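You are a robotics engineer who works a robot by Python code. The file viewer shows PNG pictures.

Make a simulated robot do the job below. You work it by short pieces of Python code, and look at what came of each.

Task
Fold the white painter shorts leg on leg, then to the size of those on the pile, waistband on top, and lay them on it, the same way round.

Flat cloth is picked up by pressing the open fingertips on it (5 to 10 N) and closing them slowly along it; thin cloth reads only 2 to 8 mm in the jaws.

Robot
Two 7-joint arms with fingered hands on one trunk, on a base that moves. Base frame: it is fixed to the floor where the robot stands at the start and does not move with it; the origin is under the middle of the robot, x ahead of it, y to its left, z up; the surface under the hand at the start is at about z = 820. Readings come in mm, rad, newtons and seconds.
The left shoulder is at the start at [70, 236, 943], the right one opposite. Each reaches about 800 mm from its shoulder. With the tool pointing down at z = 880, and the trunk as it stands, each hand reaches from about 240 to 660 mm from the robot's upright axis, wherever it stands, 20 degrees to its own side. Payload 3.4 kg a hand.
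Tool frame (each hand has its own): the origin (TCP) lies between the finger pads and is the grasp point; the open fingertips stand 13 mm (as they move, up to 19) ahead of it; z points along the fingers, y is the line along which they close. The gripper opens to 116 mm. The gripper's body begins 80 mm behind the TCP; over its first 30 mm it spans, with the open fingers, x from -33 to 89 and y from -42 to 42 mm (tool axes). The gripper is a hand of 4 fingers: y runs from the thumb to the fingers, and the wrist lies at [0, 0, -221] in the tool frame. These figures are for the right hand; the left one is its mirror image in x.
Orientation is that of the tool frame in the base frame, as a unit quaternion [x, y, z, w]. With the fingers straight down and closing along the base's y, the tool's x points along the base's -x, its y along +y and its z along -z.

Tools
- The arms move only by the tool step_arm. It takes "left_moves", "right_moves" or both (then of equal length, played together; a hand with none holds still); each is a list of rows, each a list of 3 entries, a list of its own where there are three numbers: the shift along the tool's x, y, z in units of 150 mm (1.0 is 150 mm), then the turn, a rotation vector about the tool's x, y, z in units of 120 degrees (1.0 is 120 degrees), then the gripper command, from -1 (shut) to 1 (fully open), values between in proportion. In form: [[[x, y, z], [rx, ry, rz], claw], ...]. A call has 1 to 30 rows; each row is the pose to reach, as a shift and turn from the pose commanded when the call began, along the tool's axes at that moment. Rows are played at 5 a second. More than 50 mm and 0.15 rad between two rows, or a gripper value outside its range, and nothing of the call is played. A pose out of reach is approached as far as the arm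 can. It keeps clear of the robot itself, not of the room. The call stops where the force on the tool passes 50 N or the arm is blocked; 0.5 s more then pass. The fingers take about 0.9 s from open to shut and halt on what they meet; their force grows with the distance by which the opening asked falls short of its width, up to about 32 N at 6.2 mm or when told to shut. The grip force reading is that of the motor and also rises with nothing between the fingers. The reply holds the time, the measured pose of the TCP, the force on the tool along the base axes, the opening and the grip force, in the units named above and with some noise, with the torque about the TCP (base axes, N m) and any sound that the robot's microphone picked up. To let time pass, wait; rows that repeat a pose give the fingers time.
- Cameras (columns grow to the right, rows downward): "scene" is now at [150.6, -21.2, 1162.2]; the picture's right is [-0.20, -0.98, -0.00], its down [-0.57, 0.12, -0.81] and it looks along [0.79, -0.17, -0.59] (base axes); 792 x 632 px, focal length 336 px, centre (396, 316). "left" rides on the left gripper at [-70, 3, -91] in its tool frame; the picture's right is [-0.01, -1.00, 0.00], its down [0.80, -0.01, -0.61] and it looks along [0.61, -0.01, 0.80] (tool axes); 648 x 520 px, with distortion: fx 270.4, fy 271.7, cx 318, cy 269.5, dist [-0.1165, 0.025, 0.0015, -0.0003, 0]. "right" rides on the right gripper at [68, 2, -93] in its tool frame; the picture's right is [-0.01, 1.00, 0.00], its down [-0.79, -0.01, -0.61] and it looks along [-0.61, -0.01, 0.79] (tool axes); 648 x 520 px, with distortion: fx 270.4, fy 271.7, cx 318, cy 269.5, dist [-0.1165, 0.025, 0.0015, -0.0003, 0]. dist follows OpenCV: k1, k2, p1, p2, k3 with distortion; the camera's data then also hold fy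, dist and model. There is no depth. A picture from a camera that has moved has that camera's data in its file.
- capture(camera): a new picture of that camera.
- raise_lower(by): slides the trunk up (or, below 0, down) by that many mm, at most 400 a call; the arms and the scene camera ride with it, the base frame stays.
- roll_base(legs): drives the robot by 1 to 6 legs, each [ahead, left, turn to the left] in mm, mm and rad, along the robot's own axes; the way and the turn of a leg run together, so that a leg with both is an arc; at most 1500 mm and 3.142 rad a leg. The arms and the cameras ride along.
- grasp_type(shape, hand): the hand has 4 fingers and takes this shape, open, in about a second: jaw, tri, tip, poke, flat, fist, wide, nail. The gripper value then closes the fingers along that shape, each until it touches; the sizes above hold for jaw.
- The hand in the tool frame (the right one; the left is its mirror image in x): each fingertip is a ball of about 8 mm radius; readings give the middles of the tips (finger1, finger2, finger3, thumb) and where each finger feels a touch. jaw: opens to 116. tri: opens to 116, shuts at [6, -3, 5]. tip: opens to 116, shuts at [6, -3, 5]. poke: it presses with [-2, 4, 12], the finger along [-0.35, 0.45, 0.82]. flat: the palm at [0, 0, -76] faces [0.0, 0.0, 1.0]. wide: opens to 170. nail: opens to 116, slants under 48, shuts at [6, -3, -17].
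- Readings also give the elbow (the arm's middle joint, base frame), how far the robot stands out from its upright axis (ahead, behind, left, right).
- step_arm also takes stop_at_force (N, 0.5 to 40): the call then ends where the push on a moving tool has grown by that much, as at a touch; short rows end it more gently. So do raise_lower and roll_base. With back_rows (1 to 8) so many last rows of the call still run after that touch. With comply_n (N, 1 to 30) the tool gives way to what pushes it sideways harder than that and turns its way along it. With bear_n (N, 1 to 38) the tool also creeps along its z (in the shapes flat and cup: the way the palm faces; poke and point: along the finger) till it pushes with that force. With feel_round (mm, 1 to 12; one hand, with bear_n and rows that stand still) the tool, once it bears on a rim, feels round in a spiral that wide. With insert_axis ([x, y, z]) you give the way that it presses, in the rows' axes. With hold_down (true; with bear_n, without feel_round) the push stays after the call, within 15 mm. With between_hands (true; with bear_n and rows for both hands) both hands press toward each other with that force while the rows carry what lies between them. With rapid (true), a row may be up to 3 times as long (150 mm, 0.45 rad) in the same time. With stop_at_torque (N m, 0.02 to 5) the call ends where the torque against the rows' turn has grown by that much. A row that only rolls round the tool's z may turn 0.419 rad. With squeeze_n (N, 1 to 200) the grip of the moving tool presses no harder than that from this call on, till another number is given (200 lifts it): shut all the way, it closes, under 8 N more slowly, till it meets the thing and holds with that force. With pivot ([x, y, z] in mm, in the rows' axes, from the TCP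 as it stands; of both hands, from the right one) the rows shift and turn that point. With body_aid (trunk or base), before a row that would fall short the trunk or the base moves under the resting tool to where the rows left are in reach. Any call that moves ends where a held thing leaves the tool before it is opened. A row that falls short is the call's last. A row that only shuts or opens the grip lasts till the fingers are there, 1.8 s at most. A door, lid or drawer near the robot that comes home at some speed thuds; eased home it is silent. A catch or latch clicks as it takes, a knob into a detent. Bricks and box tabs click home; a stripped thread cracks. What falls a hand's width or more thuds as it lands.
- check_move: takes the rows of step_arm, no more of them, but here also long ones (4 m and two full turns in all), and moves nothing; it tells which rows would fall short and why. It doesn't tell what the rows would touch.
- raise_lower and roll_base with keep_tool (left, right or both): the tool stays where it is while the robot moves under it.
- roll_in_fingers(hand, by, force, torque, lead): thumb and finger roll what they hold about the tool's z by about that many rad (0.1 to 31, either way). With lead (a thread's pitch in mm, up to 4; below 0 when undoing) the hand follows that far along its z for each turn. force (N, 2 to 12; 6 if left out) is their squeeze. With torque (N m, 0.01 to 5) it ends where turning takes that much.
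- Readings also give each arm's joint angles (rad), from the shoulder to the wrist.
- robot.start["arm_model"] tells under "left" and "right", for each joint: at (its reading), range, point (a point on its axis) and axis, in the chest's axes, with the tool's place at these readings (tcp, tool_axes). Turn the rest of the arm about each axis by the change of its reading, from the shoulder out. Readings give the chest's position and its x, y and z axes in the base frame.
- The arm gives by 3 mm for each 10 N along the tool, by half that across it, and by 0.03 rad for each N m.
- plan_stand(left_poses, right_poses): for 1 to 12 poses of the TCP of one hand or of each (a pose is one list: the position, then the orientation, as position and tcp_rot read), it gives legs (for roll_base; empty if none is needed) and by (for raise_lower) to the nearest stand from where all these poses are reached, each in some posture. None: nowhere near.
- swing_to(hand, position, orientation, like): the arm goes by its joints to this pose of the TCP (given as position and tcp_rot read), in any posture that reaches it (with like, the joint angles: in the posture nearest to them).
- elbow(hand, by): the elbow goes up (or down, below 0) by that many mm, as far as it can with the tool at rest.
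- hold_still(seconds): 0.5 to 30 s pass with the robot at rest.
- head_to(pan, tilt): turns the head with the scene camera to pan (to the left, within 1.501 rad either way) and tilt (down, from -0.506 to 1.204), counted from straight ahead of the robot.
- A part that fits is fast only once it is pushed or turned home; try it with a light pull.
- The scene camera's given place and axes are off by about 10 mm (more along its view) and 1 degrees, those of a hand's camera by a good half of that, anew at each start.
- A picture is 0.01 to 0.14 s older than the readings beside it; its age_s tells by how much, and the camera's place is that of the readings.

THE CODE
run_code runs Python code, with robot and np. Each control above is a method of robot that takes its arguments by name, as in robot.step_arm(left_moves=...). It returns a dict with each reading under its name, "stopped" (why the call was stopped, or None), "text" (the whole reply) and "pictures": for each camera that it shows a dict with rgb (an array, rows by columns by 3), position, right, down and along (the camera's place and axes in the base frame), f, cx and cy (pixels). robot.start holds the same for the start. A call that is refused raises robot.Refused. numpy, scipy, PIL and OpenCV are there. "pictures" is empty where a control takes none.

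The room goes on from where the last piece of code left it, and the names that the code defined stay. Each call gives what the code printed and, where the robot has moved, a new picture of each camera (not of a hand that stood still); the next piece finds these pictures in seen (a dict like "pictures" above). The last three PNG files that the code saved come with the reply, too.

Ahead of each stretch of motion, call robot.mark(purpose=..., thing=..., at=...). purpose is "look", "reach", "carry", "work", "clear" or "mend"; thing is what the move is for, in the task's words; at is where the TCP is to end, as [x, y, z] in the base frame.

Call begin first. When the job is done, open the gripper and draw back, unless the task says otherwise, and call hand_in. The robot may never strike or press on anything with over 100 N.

Request:
begin()

```text
The code runs in /workdir/runs/start0.
clock: 0.0
left_position: [509.2, 120.7, 1061.7]
left_tcp_rot: [0.0, 1.0, 0.0, 0.0]
left_wrist_force: [0.0, 0.0, 0.0]
left_wrist_torque: [0.0, 0.0, 0.0]
left_finger_gap: 115.8
left_finger_force: 0.1
left_shape: jaw
left_fingertips: [[-19.0, 65.7, 4.5], [19.3, 65.8, 4.9], [18.7, -66.2, 5.5], [-18.4, -65.7, 5.5]]
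left_joint angles: [2.398, 0.098, -2.066, 0.649, -0.77, 2.009, -1.045]
left_elbow: [266.0, 237.0, 1136.0]
right_position: [370.3, -239.0, 1078.4]
right_tcp_rot: [0.0, 1.0, 0.001, -0.001]
right_wrist_force: [0.0, 0.0, 0.0]
right_wrist_torque: [0.0, 0.0, 0.0]
right_finger_gap: 115.8
right_finger_force: 0.1
right_shape: jaw
right_fingertips: [[18.0, 66.6, 5.0], [-18.5, 65.9, 5.3], [-19.6, -65.8, 5.8], [20.1, -65.6, 5.3]]
right_joint angles: [-0.232, 2.478, 0.887, 1.48, 2.492, -1.967, -0.929]
right_elbow: [140.0, -387.0, 1162.0]
trunk travel left (down, up): [-450.0, 490.0]
robot x, y, heading: [3.6, 0.2, -0.002]
stands out: [600.0, 260.0, 310.0, 460.0]
chest position: [2.3, -0.6, 943.3]
chest axes: [[1.0, 0.0, -0.0024], [0.0, 1.0, 0.0006], [0.0024, -0.0006, 1.0]]
head pan, tilt: [-0.206, 0.625]
at 0 s; pictures: scene, right, left
```

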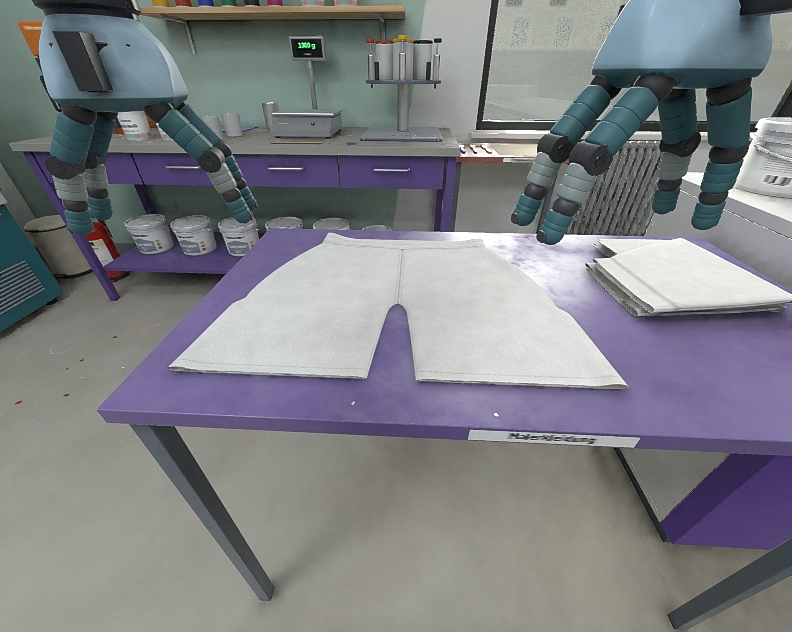

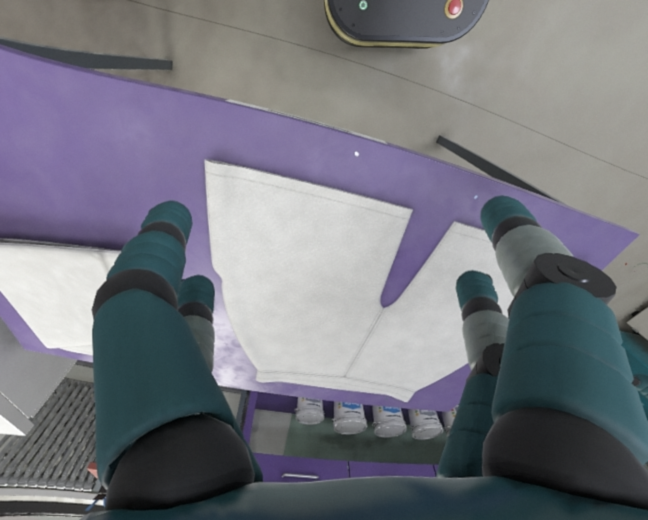

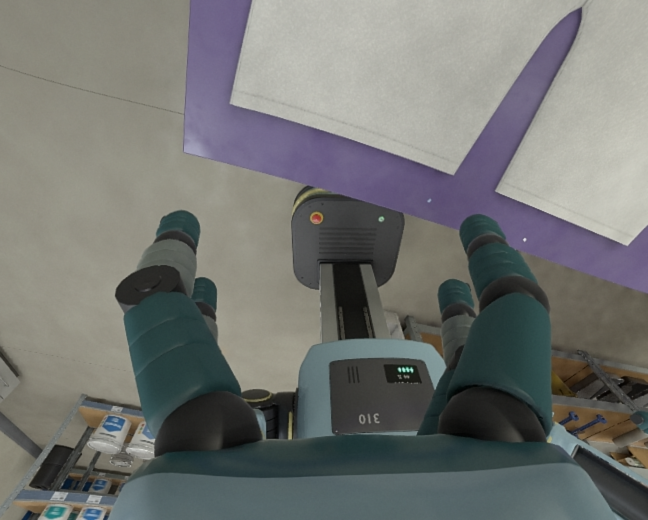

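```python
import numpy as np, cv2
from PIL import Image
S=robot.start
print(S.keys())
for k,v in S['pictures'].items():
    print(k,{a:(b if a!='rgb' else b.shape) for a,b in v.items()})
def ray(p,u,v):
    if 'dist' in p and p['dist'] is not None:
        K=np.array([[p['f'],0,p['cx']],[0,p.get('fy',p['f']),p['cy']],[0,0,1.]])
        x,y=cv2.undistortPointsIter(np.array([[[u,v]]],float),K,np.array(p['dist'],float),None,None,(3,100,1e-9))[0,0]
    else:
        x,y=(u-p['cx'])/p['f'],(v-p['cy'])/p['f']
    return np.array(p['along'])+x*np.array(p['right'])+y*np.array(p['down'])
def hit(p,u,v,z=820):
    d=ray(p,u,v);o=np.array(p['position']);return o+d*(z-o[2])/d[2]
def proj(p,P):
    P=np.atleast_2d(np.array(P,float))-np.array(p['position'])
    Q=np.stack([P@np.array(p['right']),P@np.array(p['down']),P@np.array(p['along'])],1)
    K=np.array([[p['f'],0,p['cx']],[0,p.get('fy',p['f']) or p['f'],p['cy']],[0,0,1.]])
    d=np.array(p['dist'],float) if p.get('dist') is not None else np.zeros(5)
    return cv2.projectPoints(Q,np.zeros(3),np.zeros(3),K,d)[0][:,0]
def crop(p,box,s,name):
    im=Image.fromarray(p['rgb']).crop(box);im=im.resize((im.width*s,im.height*s),Image.LANCZOS);im.save(name)
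P0=S['pictures']
crop(P0['scene'],(560,200,792,340),6,'a.png')
crop(P0['scene'],(150,210,650,410),3,'b.png')
crop(P0['right'],(0,130,520,430),3,'c.png')
print(S['arm_model'])
```

```text
dict_keys(['stopped', 'text', 'clock', 'left_position', 'left_tcp_rot', 'left_wrist_force', 'left_wrist_torque', 'left_finger_gap', 'left_finger_force', 'left_shape', 'left_fingertips', 'left_joint angles', 'left_elbow', 'right_position', 'right_tcp_rot', 'right_wrist_force', 'right_wrist_torque', 'right_finger_gap', 'right_finger_force', 'right_shape', 'right_fingertips', 'right_joint angles', 'right_elbow', 'trunk travel left (down, up)', 'robot x, y, heading', 'stands out', 'chest position', 'chest axes', 'head pan, tilt', 'pictures', 'arm_model'])
scene {'position': array([ 150.6,  -21.2, 1162.2]), 'right': array([-2.042e-01, -9.789e-01, -1.000e-04]), 'down': array([-0.5748,  0.12  , -0.8095]), 'along': array([ 0.7924, -0.1652, -0.5872]), 'f': 335.5, 'cx': 396.0, 'cy': 316.0, 'age_s': 0.106, 'rgb': (632, 792, 3)}
right {'position': array([ 302. , -237.1, 1170.7]), 'right': array([7.3e-03, 1.0e+00, 3.0e-04]), 'down': array([ 0.796 , -0.0061,  0.6052]), 'along': array([ 0.6052, -0.0042, -0.7961]), 'f': 270.4, 'cx': 318.0, 'cy': 269.5, 'fy': 271.7, 'dist': array([-0.1165,  0.025 ,  0.0015, -0.0003,  0.    ]), 'model': 'radial', 'age_s': 0.109, 'rgb': (520, 648, 3)}
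left {'position': array([ 578.7,  123.5, 1152. ]), 'right': array([ 0.0096, -1.    ,  0.0014]), 'down': array([-0.7952, -0.0067,  0.6063]), 'along': array([-0.6063, -0.0069, -0.7952]), 'f': 270.4, 'cx': 318.0, 'cy': 269.5, 'fy': 271.7, 'dist': array([-0.1165,  0.025 ,  0.0015, -0.0003,  0.    ]), 'model': 'radial', 'age_s': 0.133, 'rgb': (520, 648, 3)}
{'left': {'at': [2.39791, 0.09687, -2.06612, 0.64961, -0.77004, 2.00835, -1.04598], 'range': [[-1.15192, 2.96706], [-0.40143, 2.56563], [-2.56563, 2.56563], [0.03491, 2.51327], [-2.86234, 2.86234], [-2.00713, 2.00713], [-3.00197, 3.00197]], 'point': [[67.7, 169.8, 0.1], [67.7, 236.7, 0.1], [122.8, 244.7, 60.3], [263.2, 238.2, 193.5], [341.5, 215.9, 253.8], [502.9, 122.6, 342.3], [503.2, 122.5, 287.3]], 'axis': [[0.0, -1.0, 0.0006], [-0.7377, 0.0004, 0.6752], [-0.672, -0.0973, -0.7341], [0.618, 0.4726, -0.6283], [-0.782, 0.4523, -0.4289], [0.5004, 0.8658, 0.0008], [-0.0053, 0.0021, 1.0]], 'slides': [False, False, False, False, False, False, False], 'tcp': [504.0, 122.1, 120.9], 'tool_axes': [[-1.0, -0.0008, -0.0053], [-0.0008, 1.0, -0.0021], [0.0053, -0.0021, -1.0]]}, 'right': {'at': [-0.23143, 2.47802, 0.88663, 1.48056, 2.49303, -1.96734, -0.92886], 'range': [[-1.15192, 2.96706], [-0.40143, 2.56563], [-2.56563, 2.56563], [0.03491, 2.51327], [-2.86234, 2.86234], [-2.00713, 2.00713], [-3.00197, 3.00197]], 'point': [[67.7, -168.6, 0.4], [67.7, -235.5, 0.4], [82.4, -286.0, 63.4], [137.4, -386.3, 219.6], [212.2, -351.8, 278.4], [364.3, -237.7, 358.7], [364.5, -237.7, 303.7]], 'axis': [[0.0, -1.0, 0.0006], [-0.9739, 0.0001, 0.227], [0.1788, -0.6155, 0.7676], [-0.6664, 0.4983, 0.5547], [0.737, 0.5527, 0.3889], [0.5992, -0.8006, 0.0022], [0.0036, -0.0001, -1.0]], 'slides': [False, False, False, False, False, False, False], 'tcp':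 [365.1, -237.7, 137.3], 'tool_axes': [[-1.0, -0.0006, -0.0036], [-0.0006, 1.0, -0.0001], [0.0036, -0.0001, -1.0]]}}
at 0 s; pictures: a.png, b.png, c.png
```

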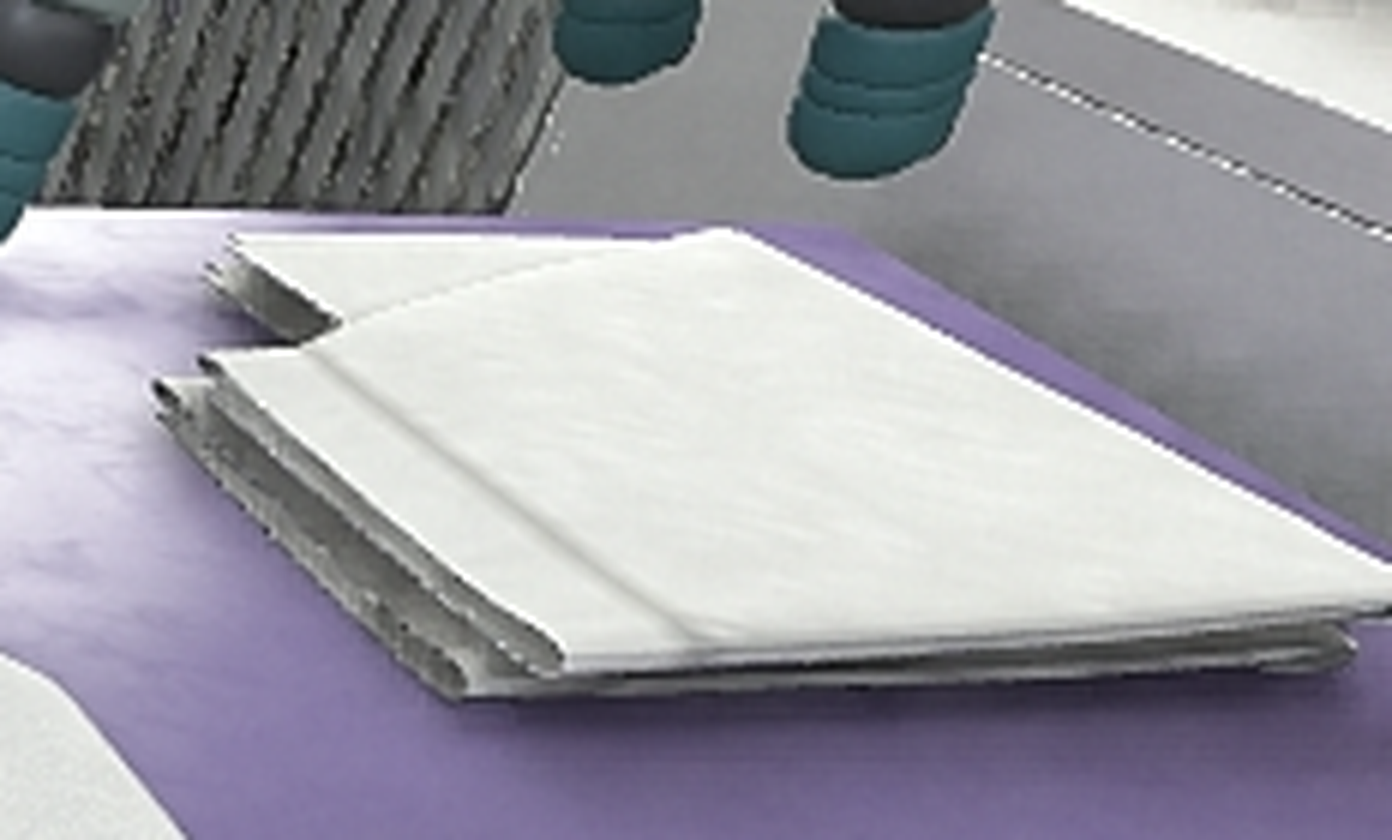

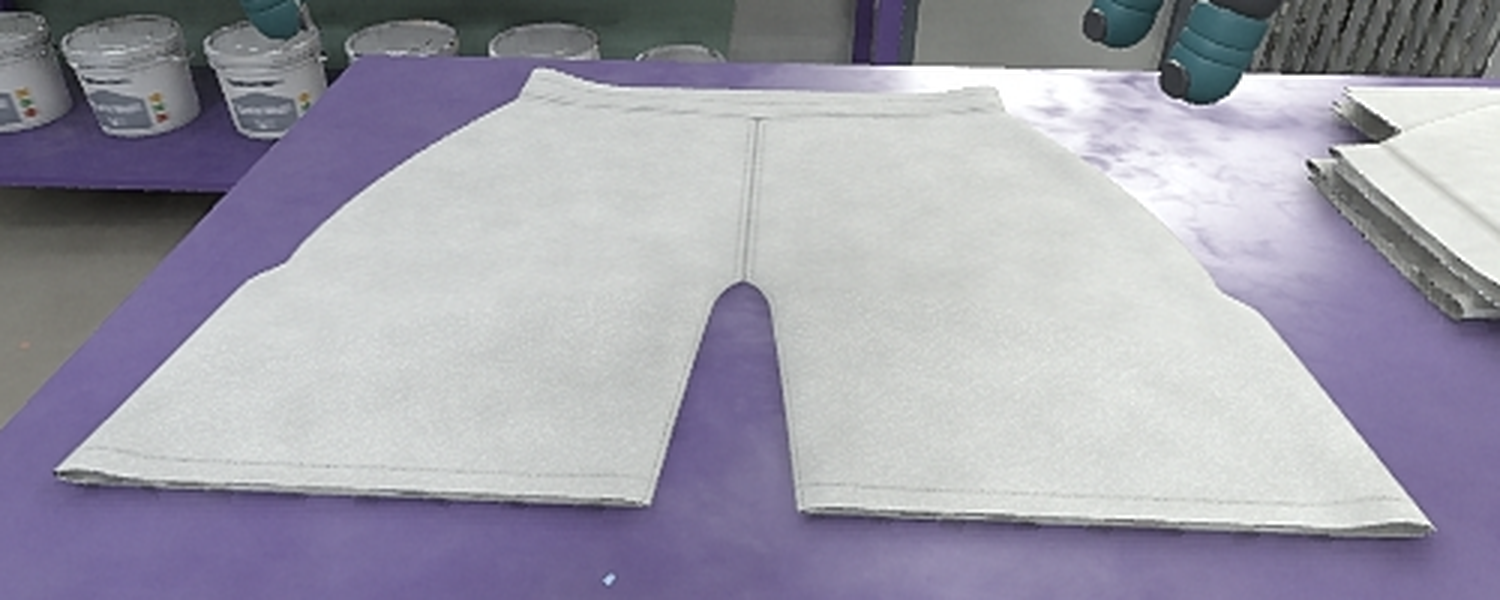

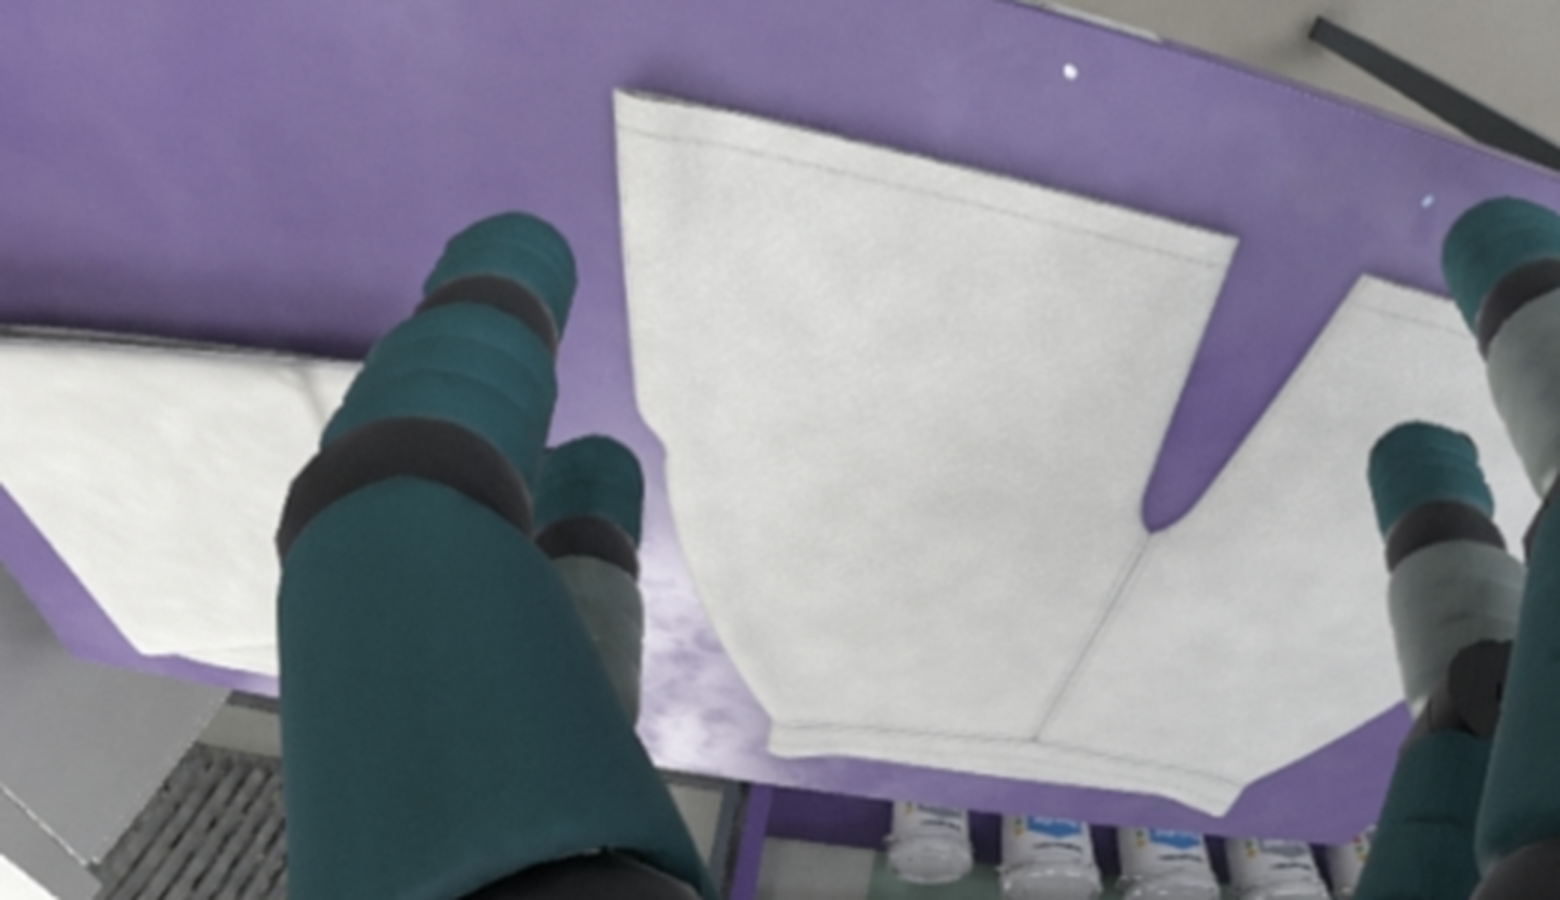

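```python
def tri(obs):
    A=np.zeros((3,3));b=np.zeros(3)
    for p,u,v in obs:
        d=ray(p,u,v);d/=np.linalg.norm(d);M=np.eye(3)-np.outer(d,d);A+=M;b+=M@np.array(p['position'])
    X=np.linalg.solve(A,b)
    return X.round(1),[ (proj(p,X)[0]-[u,v]).round(1) for p,u,v in obs]
sc,rc,lc=P0['scene'],P0['right'],P0['left']
print('white dot',tri([(sc,496.3,414),(rc,356.5,153.6),(lc,524.7,239.6)]))
print('blue dot',tri([(sc,352.7,402.7),(rc,475.7,196.8),(lc,429,200.3)]))
print('crotch',tri([(sc,398,303.7),(rc,384,307.5),(lc,582,7)]))
print('R outer hem',tri([(sc,628,387),(rc,205,160)]))
print('R inner hem',tri([(sc,416.7,380.5),(rc,413,209.5),(lc,496,191)]))
print('L inner hem',tri([(sc,367,378),(rc,454,221.5),(lc,454,175)]))
print('L outer hem',tri([(sc,168,367.5),(lc,230,104)]))
print('waist L',tri([(sc,328,233),(rc,407,402)]))
print('waist R',tri([(sc,481,239),(rc,256.5,381)]))
print('table corner',tri([(sc,97,409),(rc,638,235),(lc,184,152)]))
def ortho(p,z=820,xr=(150,1100),yr=(-950,400),s=1.0,name=None,grid=True):
    xs=np.arange(xr[1],xr[0],-1/s);ys=np.arange(yr[1],yr[0],-1/s)
    X,Y=np.meshgrid(xs,ys,indexing='ij')
    Pn=np.stack([X.ravel(),Y.ravel(),np.full(X.size,z)],1)-np.array(p['position'])
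    Q=np.stack([Pn@np.array(p['right']),Pn@np.array(p['down']),Pn@np.array(p['along'])],1)
    x=Q[:,0]/Q[:,2];y=Q[:,1]/Q[:,2]
    if p.get('dist') is not None:
        k1,k2,p1,p2,k3=p['dist'];r2=x*x+y*y;c=1+k1*r2+k2*r2*r2
        x,y=x*c+2*p1*x*y+p2*(r2+2*x*x),y*c+p1*(r2+2*y*y)+2*p2*x*y
    u=x*p['f']+p['cx'];v=y*(p.get('fy') or p['f'])+p['cy']
    u[Q[:,2]<=0]=-10
    im=cv2.remap(p['rgb'],u.reshape(X.shape).astype('f4'),v.reshape(X.shape).astype('f4'),cv2.INTER_CUBIC)
    im=np.ascontiguousarray(im)
    if grid:
        ov=im.copy()
        for gx in range(int(np.ceil(xr[0]/100))*100,int(xr[1]),100):
            r=int((xr[1]-gx)*s);cv2.line(ov,(0,r),(im.shape[1],r),(255,0,0),1);cv2.putText(im,str(gx),(2,r-2),0,0.45,(255,255,0),1);cv2.putText(ov,str(gx),(2,r-2),0,0.45,(255,255,0),1)
        for gy in range(int(np.ceil(yr[0]/100))*100,int(yr[1]),100):
            c=int((yr[1]-gy)*s);cv2.line(ov,(c,0),(c,im.shape[0]),(255,0,0),1);cv2.putText(im,str(gy),(c+2,12),0,0.45,(255,255,0),1);cv2.putText(ov,str(gy),(c+2,12),0,0.45,(255,255,0),1)
        im=cv2.addWeighted(im,0.65,ov,0.35,0)
    if name: Image.fromarray(im).save(name)
    return im
ortho(sc,name='a.png');ortho(rc,name='b.png');ortho(lc,name='c.png');
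```

```text
white dot (array([ 385.4, -192.6,  822. ]), [array([-3.2, -0.9]), array([-2.4, -1.1]), array([0.1, 0.9])])
blue dot (array([440.1, -22.5, 822.9]), [array([-1.9, -2.1]), array([-3.4, -0.5]), array([-1.6,  2. ])])
crotch (array([ 643.6, -124.6,  828.6]), [array([-1.7, -2. ]), array([-1.6, -1.8]), array([-0.9,  1.3])])
R outer hem (array([ 387.7, -382.1,  825.6]), [array([-2.2, -1. ]), array([-1.5, -1.6])])
R inner hem (array([ 458.6, -110.3,  825.7]), [array([-2.8, -2.3]), array([-3.2, -1.2]), array([-1.3,  1.6])])
L inner hem (array([476.5, -45.6, 826.1]), [array([-2.1, -2.3]), array([-3.1, -1. ]), array([-1.5,  1.8])])
L outer hem (array([551.2, 221.4, 824. ]), [array([ 2.9, -0.3]), array([-2.9,  1.3])])
waist L (array([967.3, -17.1, 843.5]), [array([-0.7, -1.9]), array([-0.7, -2. ])])
waist R (array([ 882.3, -387.8,  830.4]), [array([-0.9, -1.7]), array([-0.6, -2. ])])
table corner (array([497.2, 290.1, 820.6]), [array([ 1.7, -2.2]), array([-5.2, -0.5]), array([-4.1,  4.3])])
at 0 s; pictures: a.png, b.png, c.png
```

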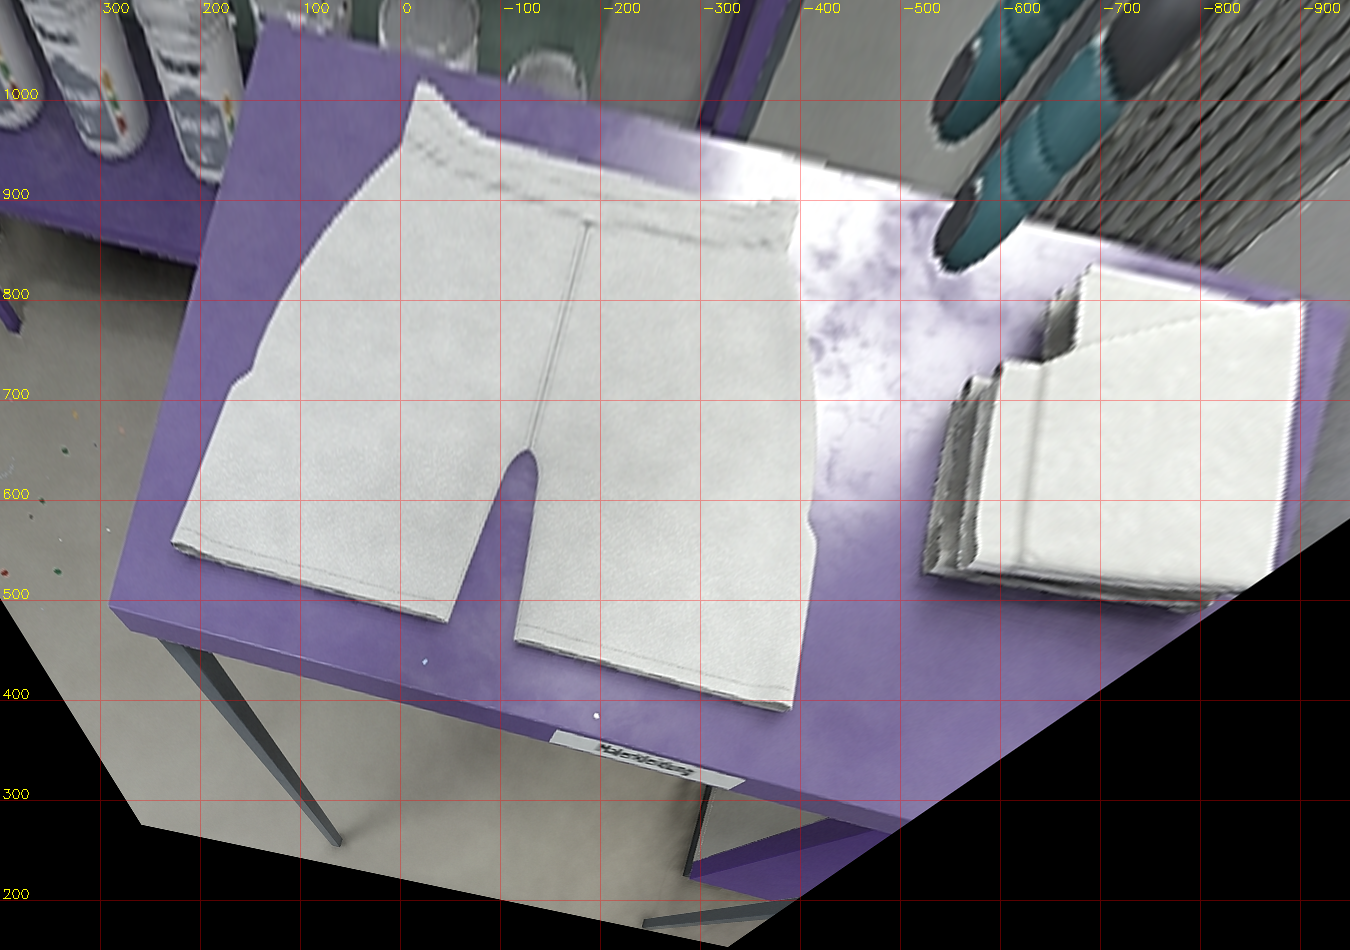

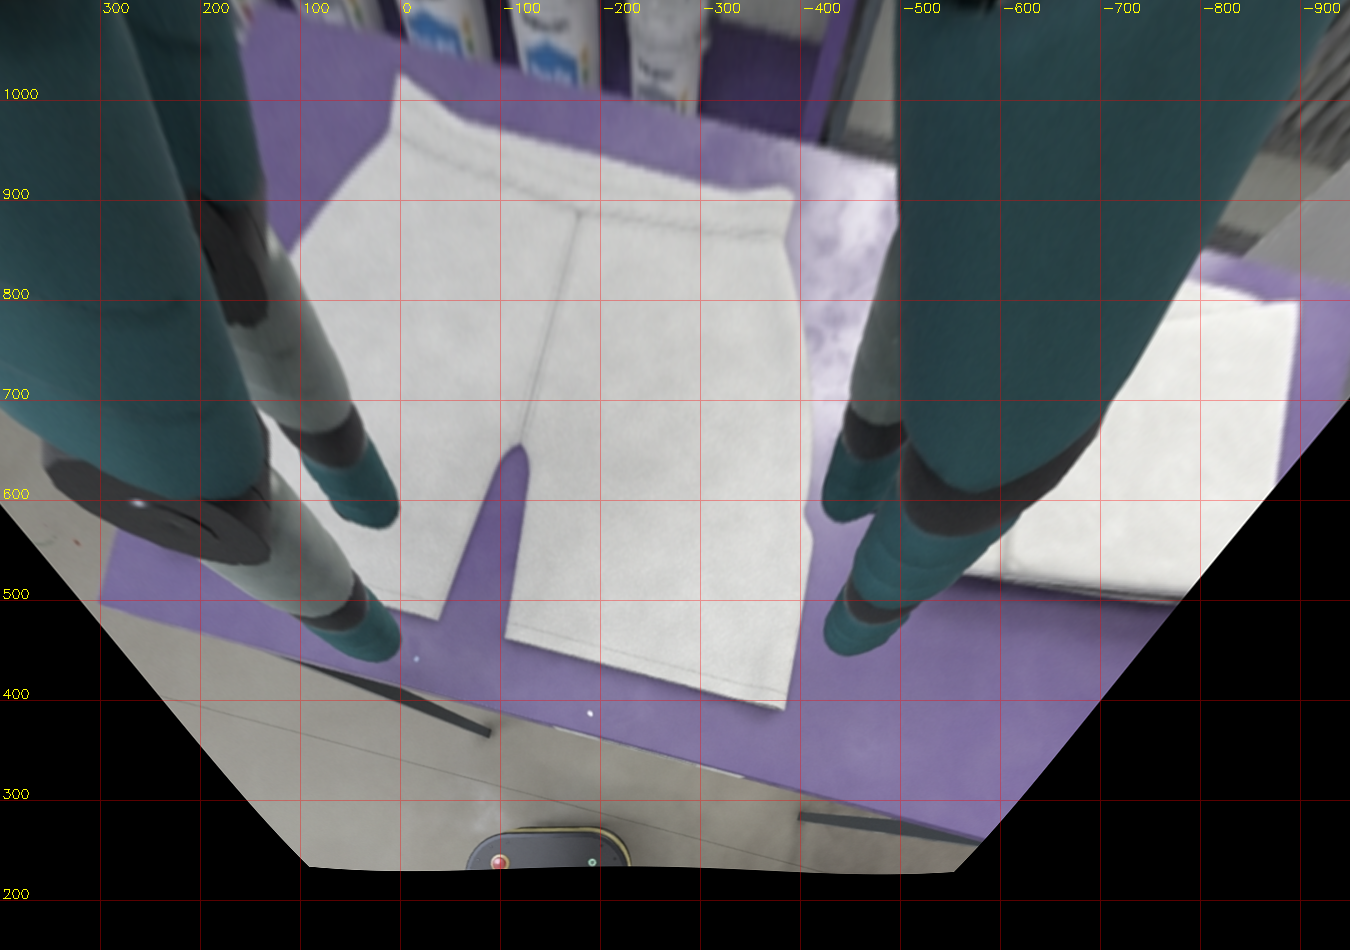

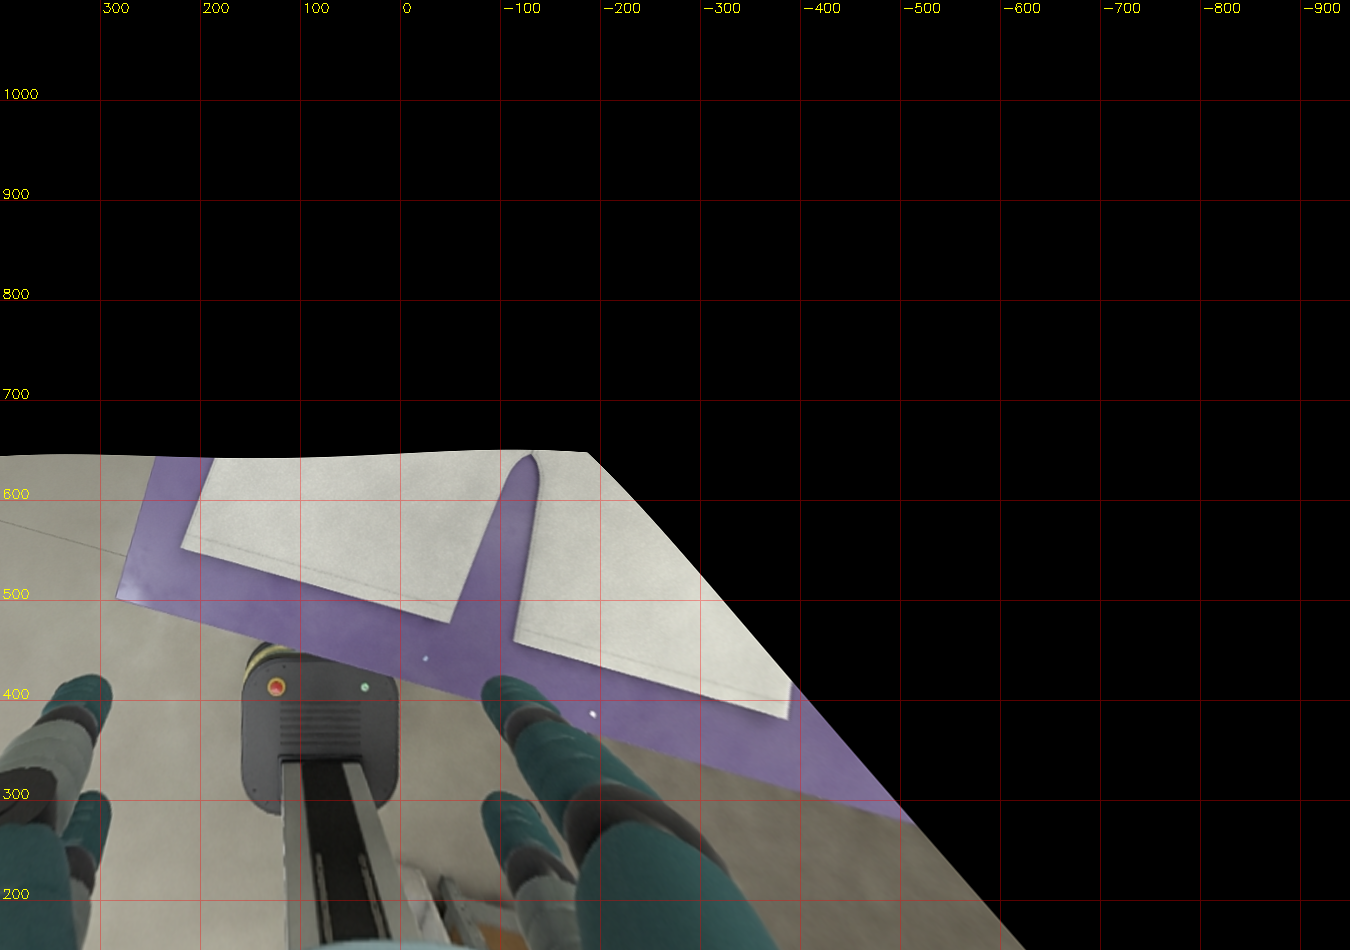

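```python
print('red',tri([(rc,455,7),(lc,316.5,217.5)]))
print('green',tri([(rc,364,5),(lc,381,218.5)]))
crop(lc,(220,160,480,460),4,'a.png')
th=np.radians(-15.2);A=np.array([np.cos(th),np.sin(th),0]);L=np.array([-np.sin(th),np.cos(th),0]);Z=np.array([0,0,1.])
def T(a,l,z): return A*a+L*l+Z*z
def toT(P): P=np.array(P,float);return np.array([P@A,P@L,P[2]]).round(1)
zb=tri([(rc,455,7),(lc,316.5,217.5)])[0][2]
for uv in [(320,264),(372,264),(345,200),(292,250),(404,240)]:
    print(uv,hit(lc,*uv,z=zb).round())
print(hit(rc,400,47,z=zb-60).round())
print('pile corner',tri([(sc,560+730/6,200+230/6),(rc,140/3,130+655/3)]))
print('pile band near',tri([(sc,560+720/6,200+640/6),(rc,290/3,130+365/3)]))
for uv in [(97,409),(269,229),(700,238),(792,445)]:
    print(uv,toT(hit(sc,*uv)))
print('leg foot',toT(hit(sc,265,600,0)),toT(hit(sc,675,628,0)),toT(hit(sc,665,543,0)))
from scipy.spatial.transform import Rotation as Rot
def quat(yaw,tilt=0,tdir=None):
    R=Rot.from_euler('z',yaw)*Rot.from_quat([0,1,0,0])
    return R.as_quat()
q=list(quat(th))
print(robot.plan_stand(left_poses=[list(T(915,-100,835))+q,list(T(915,200,835))+q],right_poses=[list(T(515,-220,835))+q]))
print(robot.plan_stand(left_poses=[list(T(915,-100,835))+q],right_poses=[list(T(515,-220,835))+q]))
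print(robot.plan_stand(left_poses=[list(T(915,200,835))+q],right_poses=[list(T(515,315,835))+q]))
```

```text
red (array([134.1, 124. , 259.6]), [array([-0.3,  0.4]), array([-0.2,  0.2])])
green (array([ 134.8, -114.6,  257.2]), [array([ 0.5, -0.6]), array([ 0.3, -0.3])])
(320, 264) [-74. 108. 260.]
(372, 264) [ -71. -106.  260.]
(345, 200) [204.  24. 260.]
(292, 250) [ -6. 219. 260.]
(404, 240) [  45. -217.  260.]
[223.   5. 200.]
pile corner (array([ 803.6, -907.9,  816.5]), [array([-1.3, -0.5]), array([-1.1, -0.8])])
pile band near (array([ 513. , -586.9,  841.2]), [array([-1.1, -0.3]), array([-0.9, -0.6])])
(97, 409) [400.7 410.5 820. ]
(269, 229) [1001.2  413.8  820. ]
(700, 238) [1006.9 -708.1  820. ]
(792, 445) [ 399.6 -416.4  820. ]
leg foot [414.4 392.2   0. ] [ 421.9 -687.1    0. ] [ 621.1 -775.2    0. ]
{'stopped': None, 'text': 'legs: [[300.0, -75.0, 0.0], [0.0, 0.0, -1.047]]\nby: 100.0', 'legs': [[300.0, -75.0, 0.0], [0.0, 0.0, -1.047]], 'by': 100.0, 'pictures': {}}
{'stopped': None, 'text': 'legs: [[225.0, -150.0, 0.0], [0.0, 0.0, -1.047]]\nby: 100.0', 'legs': [[225.0, -150.0, 0.0], [0.0, 0.0, -1.047]], 'by': 100.0, 'pictures': {}}
{'stopped': None, 'text': 'legs: [[825.0, 450.0, 0.0], [0.0, 0.0, -1.571]]\nby: 0.0', 'legs': [[825.0, 450.0, 0.0], [0.0, 0.0, -1.571]], 'by': 0.0, 'pictures': {}}
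at 0 s; pictures: scene, a.png
```

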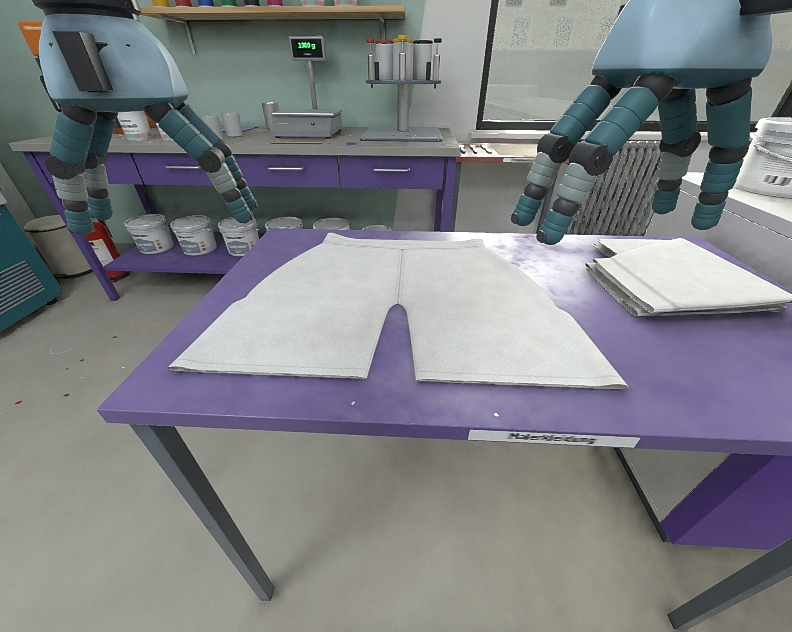

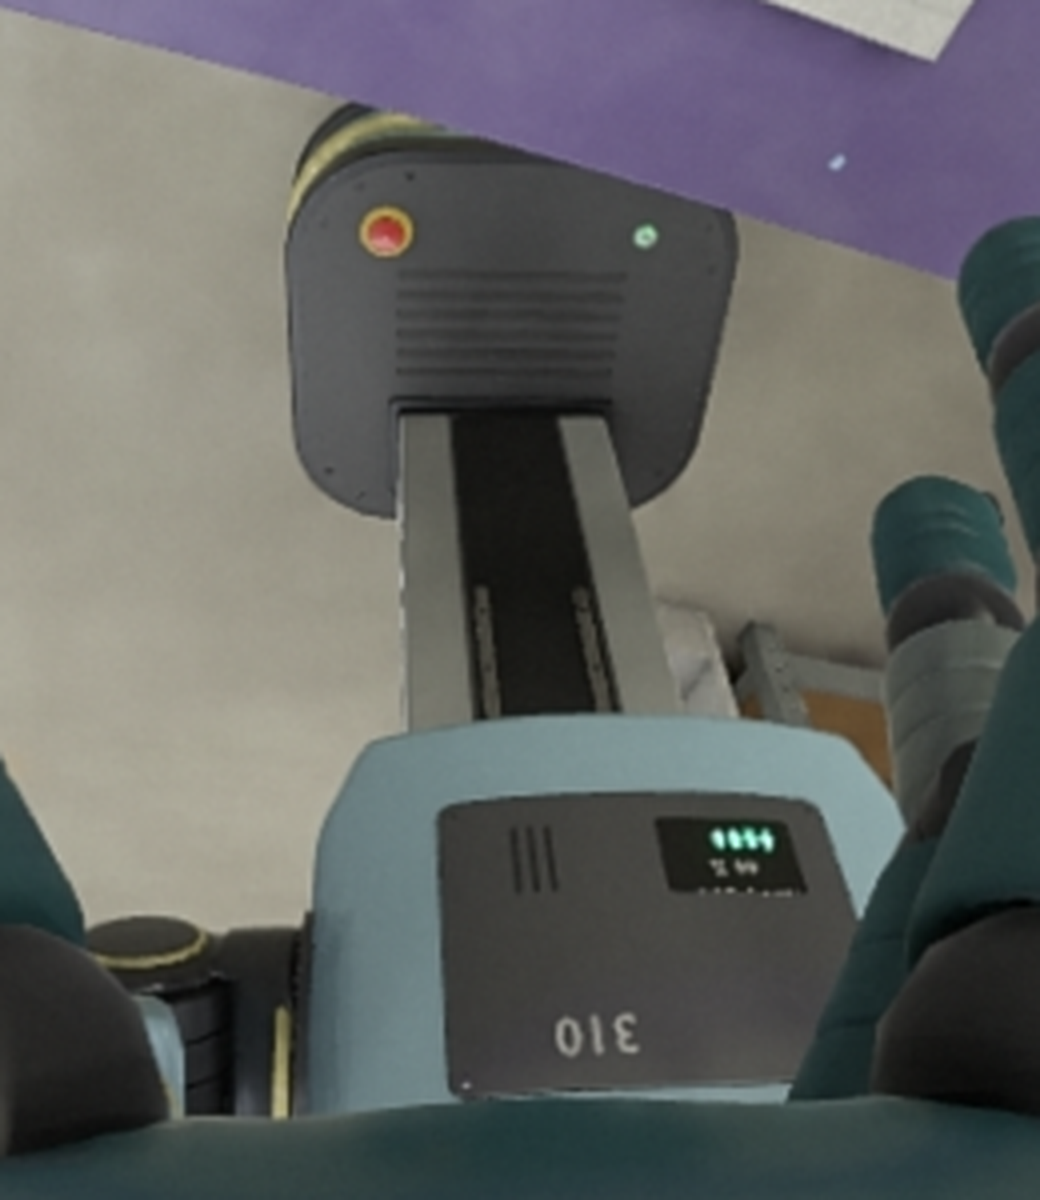

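```python
AM=S['arm_model']
def fk(side,q,full=False):
    m=AM[side];R=np.eye(3);t=np.zeros(3);pts=[];axs=[]
    for i in range(7):
        p=np.array(m['point'][i]);a=np.array(m['axis'][i]);a=a/np.linalg.norm(a)
        pts.append(R@p+t);axs.append(R@a)
        d=q[i]-m['at'][i];K=np.array([[0,-a[2],a[1]],[a[2],0,-a[0]],[-a[1],a[0],0]])
        Ri=np.eye(3)+np.sin(d)*K+(1-np.cos(d))*K@K
        t=R@(p-Ri@p)+t;R=R@Ri
    P=R@np.array(m['tcp'])+t;Rt=R@np.array(m['tool_axes']).T
    return (P,Rt,np.array(pts),np.array(axs)) if full else (P,Rt)
def ik(side,P,Rt,q0,n=60):
    rg=np.array(AM[side]['range']);lo,hi=rg[:,0]+0.04,rg[:,1]-0.04;q=np.clip(np.array(q0,float),lo,hi)
    for it in range(n):
        p,R,pts,axs=fk(side,q,True)
        e=np.r_[(P-p)/300,Rot.from_matrix(Rt@R.T).as_rotvec()]
        if np.linalg.norm(e)<1e-3:break
        J=np.vstack([np.cross(axs,p-pts).T/300,axs.T])
        w=np.ones(7)
        for _ in range(3):
            Jw=J*w;dq=w*(Jw.T@np.linalg.solve(Jw@Jw.T+0.002*np.eye(6),e))
            bad=((q+dq>hi)&(q>=hi-1e-6))|((q+dq<lo)&(q<=lo+1e-6))
            if not bad.any():break
            w[bad]=0
        s=max(1,np.abs(dq).max()/0.3);q=np.clip(q+dq/s,lo,hi)
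    return q,np.linalg.norm(e[:3])*300,np.linalg.norm(e[3:]),pts
# chest size
for u,v in [(298,400),(447,400),(313,346),(430,344),(370,339)]:
    d=ray(lc,u,v);o=lc['position']
    print((u,v),[ (o+d*(x-o[0])/d[0]).round() for x in (100,130,160,190)])
for s in ('left','right'):
    m=AM[s];p=np.array(m['point']);print(np.linalg.norm(p[3]-p[1]),np.linalg.norm(p[5]-p[3]),np.linalg.norm(np.array(m['tcp'])-p[5]))
    q=np.array(m['at']);q[3]=0.08;print(np.linalg.norm(fk(s,q,True)[2][5]-p[1]))
```

```text
(298, 400) [array([100., 155., 914.]), array([130., 153., 929.]), array([160., 151., 944.]), array([190., 149., 959.])]
(447, 400) [array([ 100., -121.,  919.]), array([ 130., -106.,  934.]), array([160., -91., 948.]), array([190., -75., 963.])]
(313, 346) [array([100., 129., 794.]), array([130., 129., 816.]), array([160., 128., 838.]), array([190., 128., 861.])]
(430, 344) [array([ 100., -129.,  791.]), array([ 130., -113.,  813.]), array([160., -97., 836.]), array([190., -81., 859.])]
(370, 339) [array([100.,   3., 775.]), array([130.,  11., 799.]), array([160.,  18., 822.]), array([190.,  26., 846.])]
275.0019272659739 304.89488352545374 221.40329717508726
578.8786983004121
275.0406697199525 304.81860179457556 221.40144534306904
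578.839151036697
at 0 s; pictures: none, as the robot has not moved
```

```python
RT=Rot.from_euler('z',th).as_matrix()   # table->base
D0=Rot.from_quat([0,1,0,0]).as_matrix()
def ori(yaw=0,fwd=0,side=0):
    # table frame: yaw about z, fwd: fingers point away (+a), side: fingers point to +l  (degrees)
    return RT@Rot.from_euler('x',side,degrees=True).as_matrix()@Rot.from_euler('y',-fwd,degrees=True).as_matrix()@Rot.from_euler('z',yaw,degrees=True).as_matrix()@D0
def tochest(P,R,st):
    a0,l0,psi,h=st;Rb=Rot.from_euler('z',th+np.radians(psi)).as_matrix()
    return Rb.T@(P-T(a0,l0,h)),Rb.T@R
def simpath(side,way,q0,verbose=True):
    q=np.array(q0);P,R=fk(side,q)
    for (p,o,st) in way:
        P1,R1=tochest(T(*p),ori(*o),st)
        rv=Rot.from_matrix(R1@R.T).as_rotvec()
        for s in np.linspace(0,1,12)[1:]:
            q,e,er,pts=ik(side,P+(P1-P)*s,Rot.from_rotvec(rv*s).as_matrix()@R,q)
        P,R=P1,R1
        if verbose:print(side,p,'chest',P1.round(),'err',round(e,1),round(er,2),'q',q.round(2),'elbow',pts[3].round())
    return q
s1=(295,-305,35,1143);s2=(295,-55,35,1143)
simpath('right',[((920,-120,900),(0,8,0),s1),((920,-100,835),(0,8,0),s1),((915,-75,915),(0,8,0),s1),((920,195,845),(0,8,0),s2),((920,230,900),(0,8,0),s2)],AM['right']['at'])
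simpath('left',[((515,-235,900),(0,0,0),s1),((515,-235,835),(0,0,0),s1),((520,-80,1025),(0,0,0),s1),((515,285,845),(0,0,-30),s2)],AM['left']['at'])
print(hit(lc,640,320,0),hit(lc,420,310,0),hit(lc,640,295,0))
```

```text
right (920, -120, 900) chest [ 618. -207. -243.] err 49.0 0.11 q [-1.11  2.53  0.85  1.47  1.86 -1.05 -0.27] elbow [ 287. -376.   88.]
right (920, -100, 835) chest [ 630. -191. -308.] err 82.3 0.16 q [-1.11  2.53  0.72  1.56  1.83 -0.86 -0.2 ] elbow [ 287. -378.   85.]
right (915, -75, 915) chest [ 640. -167. -228.] err 72.4 0.16 q [-1.11  2.53  0.92  1.5   1.83 -1.06 -0.22] elbow [ 287. -375.   90.]
right (920, 195, 845) chest [ 655. -154. -298.] err 107.2 0.21 q [-1.11  2.53  0.78  1.57  1.81 -0.86 -0.17] elbow [ 287. -377.   87.]
right (920, 230, 900) chest [ 675. -125. -243.] err 113.3 0.23 q [-1.11  2.53  0.91  1.53  1.81 -0.97 -0.18] elbow [ 287. -375.   90.]
left (515, -235, 900) chest [ 220.  -69. -243.] err 0.0 0.0 q [ 2.35 -0.2  -1.98  2.08 -0.97  0.8  -0.33] elbow [262. 158. 178.]
left (515, -235, 835) chest [ 220.  -69. -308.] err 0.1 0.0 q [ 2.28 -0.36 -2.13  2.04 -1.08  0.63 -0.25] elbow [265. 118. 151.]
left (520, -80, 1025) chest [ 313.   55. -118.] err 0.0 0.0 q [ 2.5   0.45 -2.05  2.16 -0.84  1.19 -0.82] elbow [231. 333. 199.]
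left (515, 285, 845) chest [ 375.  152. -298.] err 0.0 0.0 q [ 1.9   0.88 -2.32  1.89 -0.89  0.97 -1.61] elbow [254. 434.  44.]
[ -738.16517729 -2266.56421407     0.        ] [-606.95082699 -519.92287074    0.        ] [ -489.1805186  -2053.91312484     0.        ]
at 0 s; pictures: none, as the robot has not moved
```

```python
def sols(side,p,o,st,n=60,seed=0):
    rng=np.random.default_rng(seed);rg=np.array(AM[side]['range']);out=[]
    P1,R1=tochest(T(*p),ori(*o),st)
    for i in range(n):
        q,e,er,pts=ik(side,P1,R1,rng.uniform(rg[:,0],rg[:,1]),120)
        if e<1 and er<0.01: out.append((np.minimum(q-rg[:,0],rg[:,1]-q).min(),q,pts[3]))
    return sorted(out,key=lambda x:-x[0])
for yaw in (0,180):
    print('yaw',yaw)
    for m,q,el in sols('right',(920,-120,900),(yaw,8,0),s1)[:22]: print(round(m,2),q.round(2),el.round())
```

```text
yaw 0
0.63 [ 1.71  0.44 -1.94  1.06  1.71 -1.32 -0.36] [ 326. -327.   28.]
0.51 [ 1.5   0.47 -1.53  1.06  1.38 -1.5  -0.37] [ 324. -333.  -16.]
0.36 [ 1.84  0.37 -2.21  1.05  1.94 -1.2  -0.4 ] [ 326. -313.   55.]
0.35 [ 1.3   0.43 -1.15  1.06  1.08 -1.66 -0.42] [ 322. -325.  -56.]
0.24 [ 1.43  0.46 -1.39  1.06 -1.87  1.56  2.76] [ 323. -332.  -31.]
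0.23 [ 1.15  0.33 -0.82  1.06 -2.36  1.78  2.63] [ 318. -305.  -89.]
0.22 [ 1.9   0.33 -2.34  1.05  2.07 -1.15 -0.43] [ 326. -303.   68.]
0.14 [ 1.05  0.21 -0.53  1.06  0.48 -1.86 -0.64] [ 315. -278. -113.]
0.14 [ 1.04  0.19 -0.5   1.06 -2.69  1.87  2.49] [ 314. -274. -115.]
0.11 [ 1.01  0.13 -0.38  1.06  0.31 -1.9  -0.72] [ 313. -260. -122.]
0.11 [ 0.99 -0.29  0.32  1.06  2.61  1.85  2.03] [ 305. -165. -120.]
0.07 [ 1.01 -0.33  0.38  1.06  2.54  1.84  2.  ] [ 304. -158. -117.]
0.07 [ 1.01 -0.34  0.4   1.06  2.53  1.83  1.99] [ 304. -156. -116.]
0.05 [ 1.01  0.14 -0.4   1.06 -2.81  1.89  2.44] [ 313. -262. -121.]
0.05 [ 1.02 -0.36  0.43  1.06  2.49  1.82  1.98] [ 304. -152. -113.]
0.04 [ 0.97 -0.19  0.14  1.06  2.82  1.89  2.12] [ 306. -188. -128.]
0.04 [ 1.02 -0.36  0.44  1.06  2.48  1.82  1.98] [ 304. -151. -112.]
0.04 [ 1.97  0.25 -2.52  1.06 -0.87  1.07  2.66] [ 325. -287.   84.]
yaw 180
0.66 [ 1.7   0.44 -1.91  1.06 -1.46  1.34 -0.36] [ 326. -328.   25.]
0.63 [ 1.66  0.45 -1.82  1.06 -1.53  1.37 -0.36] [ 325. -330.   16.]
0.55 [ 1.55  0.47 -1.63  1.06 -1.68  1.46 -0.36] [ 325. -333.   -5.]
0.46 [ 1.8   0.4  -2.11  1.05 -1.29  1.25 -0.38] [ 326. -319.   45.]
0.35 [ 1.85  0.37 -2.21  1.06 -1.19  1.2  -0.4 ] [ 326. -313.   56.]
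0.33 [ 1.27  0.41 -1.08  1.05 -2.12  1.68 -0.44] [ 321. -322.  -63.]
0.27 [ 1.87  0.35 -2.27  1.05  2.   -1.18  2.73] [ 326. -309.   61.]
0.24 [ 1.43  0.46 -1.4   1.05  1.28 -1.55  2.76] [ 324. -332.  -29.]
0.24 [ 1.44  0.46 -1.41  1.06  1.29 -1.55  2.76] [ 324. -332.  -29.]
0.23 [ 1.74  0.43 -2.    1.06  1.76 -1.3   2.77] [ 326. -325.   34.]
0.23 [ 1.73  0.43 -1.96  1.05  1.73 -1.31  2.78] [ 326. -326.   30.]
0.22 [ 1.62  0.46 -1.76  1.06  1.57 -1.4   2.78] [ 325. -332.    9.]
0.18 [ 1.09  0.27 -0.67  1.06 -2.51  1.83 -0.57] [ 317. -292. -102.]
0.17 [ 1.92  0.3  -2.4   1.06 -1.01  1.12 -0.44] [ 325. -299.   73.]
0.13 [ 0.99 -0.27  0.27  1.06  2.66  1.86 -1.09] [ 305. -171. -123.]
0.1 [ 0.96 -0.13  0.05  1.06 -0.21 -1.91  2.18] [ 307. -201. -130.]
0.1 [ 0.97 -0.22  0.18  1.06  2.76  1.89 -1.04] [ 306. -182. -127.]
0.09 [ 1.   -0.31  0.36  1.06 -0.57 -1.84  2.01] [ 304. -161. -118.]
0.08 [ 1.   -0.32  0.36  1.06  2.56  1.84 -1.13] [ 304. -160. -118.]
0.08 [ 1.01 -0.32  0.37  1.06 -0.59 -1.84  2.01] [ 304. -159. -117.]
0.07 [ 1.01 -0.33  0.39  1.06 -0.61 -1.83  2.  ] [ 304. -157. -116.]
0.06 [ 1.01 -0.34  0.4   1.06  2.52  1.83 -1.15] [ 304. -155. -115.]
at 0 s; pictures: none, as the robot has not moved
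```

```python
cur={'r':S}
CMD={s:(np.array(S[s+'_position'],float),Rot.from_quat(S[s+'_tcp_rot']).as_matrix()) for s in ('left','right')}
def pose(side,r=None):
    r=r or cur['r'];return np.array(r[side+'_position'],float),Rot.from_quat(r[side+'_tcp_rot']).as_matrix()
def row(P0_,R0_,P,R,g):
    return [list(map(float,R0_.T@(P-P0_)/150)),list(map(float,Rot.from_matrix(R0_.T@R).as_rotvec()/np.radians(120))),float(g)]
Pc,Rc=tochest(T(920,-120,980),ori(0,8,0),s1)
Pt=Pc+np.array(S['chest position'])
print(robot.check_move(right_moves=[row(*CMD['right'],Pt,Rc,1)])['text'])
q0=np.array(AM['right']['at'])
for q1 in ([1.8,0.4,-2.0,1.06,1.8,-1.4,-0.36],[1.8,0.4,-2.0,1.06,-1.4,1.4,-0.36]):
    print()
    for s in np.linspace(0,1,9):
        P,R,pts,_=fk('right',q0+(np.array(q1)-q0)*s,True);print(P.round(),R[:,2].round(2),pts[3].round())
```

```text
right hand would fall short: row 1 (row 1: joint 1, 2 at its end (1 is at the shoulder); short by 68.0 mm and 0.105 rad; another posture of the arm reaches the last pose; with body_aid the robot looks for a place from which the rows are in reach)
right fingertips at the last pose, as now bent (base frame): [[643.0, -143.0, 774.0], [674.0, -164.0, 779.0], [598.0, -272.0, 779.0], [567.0, -251.0, 774.0]]

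[ 365. -238.  137.] [ 0. -0. -1.] [ 137. -386.  220.]
[ 375. -369.  131.] [ 0.16  0.19 -0.97] [  88. -445.  178.]
[ 377. -467.   68.] [ 0.25  0.37 -0.89] [  65. -487.  112.]
[ 400. -499.  -31.] [ 0.27  0.53 -0.81] [  77. -507.   40.]
[ 446. -459. -129.] [ 0.19  0.64 -0.74] [ 121. -505.  -18.]
[ 495. -372. -197.] [ 0.04  0.66 -0.75] [ 185. -480.  -48.]
[ 532. -277. -233.] [-0.09  0.54 -0.83] [ 251. -436.  -43.]
[ 562. -214. -243.] [-0.11  0.27 -0.96] [ 301. -381.   -7.]
[ 605. -200. -215.] [ 0.06 -0.11 -0.99] [ 326. -318.   49.]

[ 365. -238.  137.] [ 0. -0. -1.] [ 137. -386.  220.]
[ 462. -438.  162.] [ 0.55 -0.12 -0.83] [  88. -445.  178.]
[ 483. -644.  148.] [ 0.73 -0.43 -0.53] [  65. -487.  112.]
[ 511. -747.   92.] [ 0.77 -0.59 -0.25] [  77. -507.   40.]
[ 605. -697.   38.] [ 0.9  -0.43  0.01] [ 121. -505.  -18.]
[ 706. -497.   -5.] [0.99 0.1  0.12] [ 185. -480.  -48.]
[ 711. -245.  -77.] [ 0.71  0.69 -0.13] [ 251. -436.  -43.]
[ 638. -127. -188.] [ 0.24  0.66 -0.71] [ 301. -381.   -7.]
[ 612. -210. -213.] [ 0.09 -0.16 -0.98] [ 326. -318.   49.]
at 0 s; pictures: scene
```

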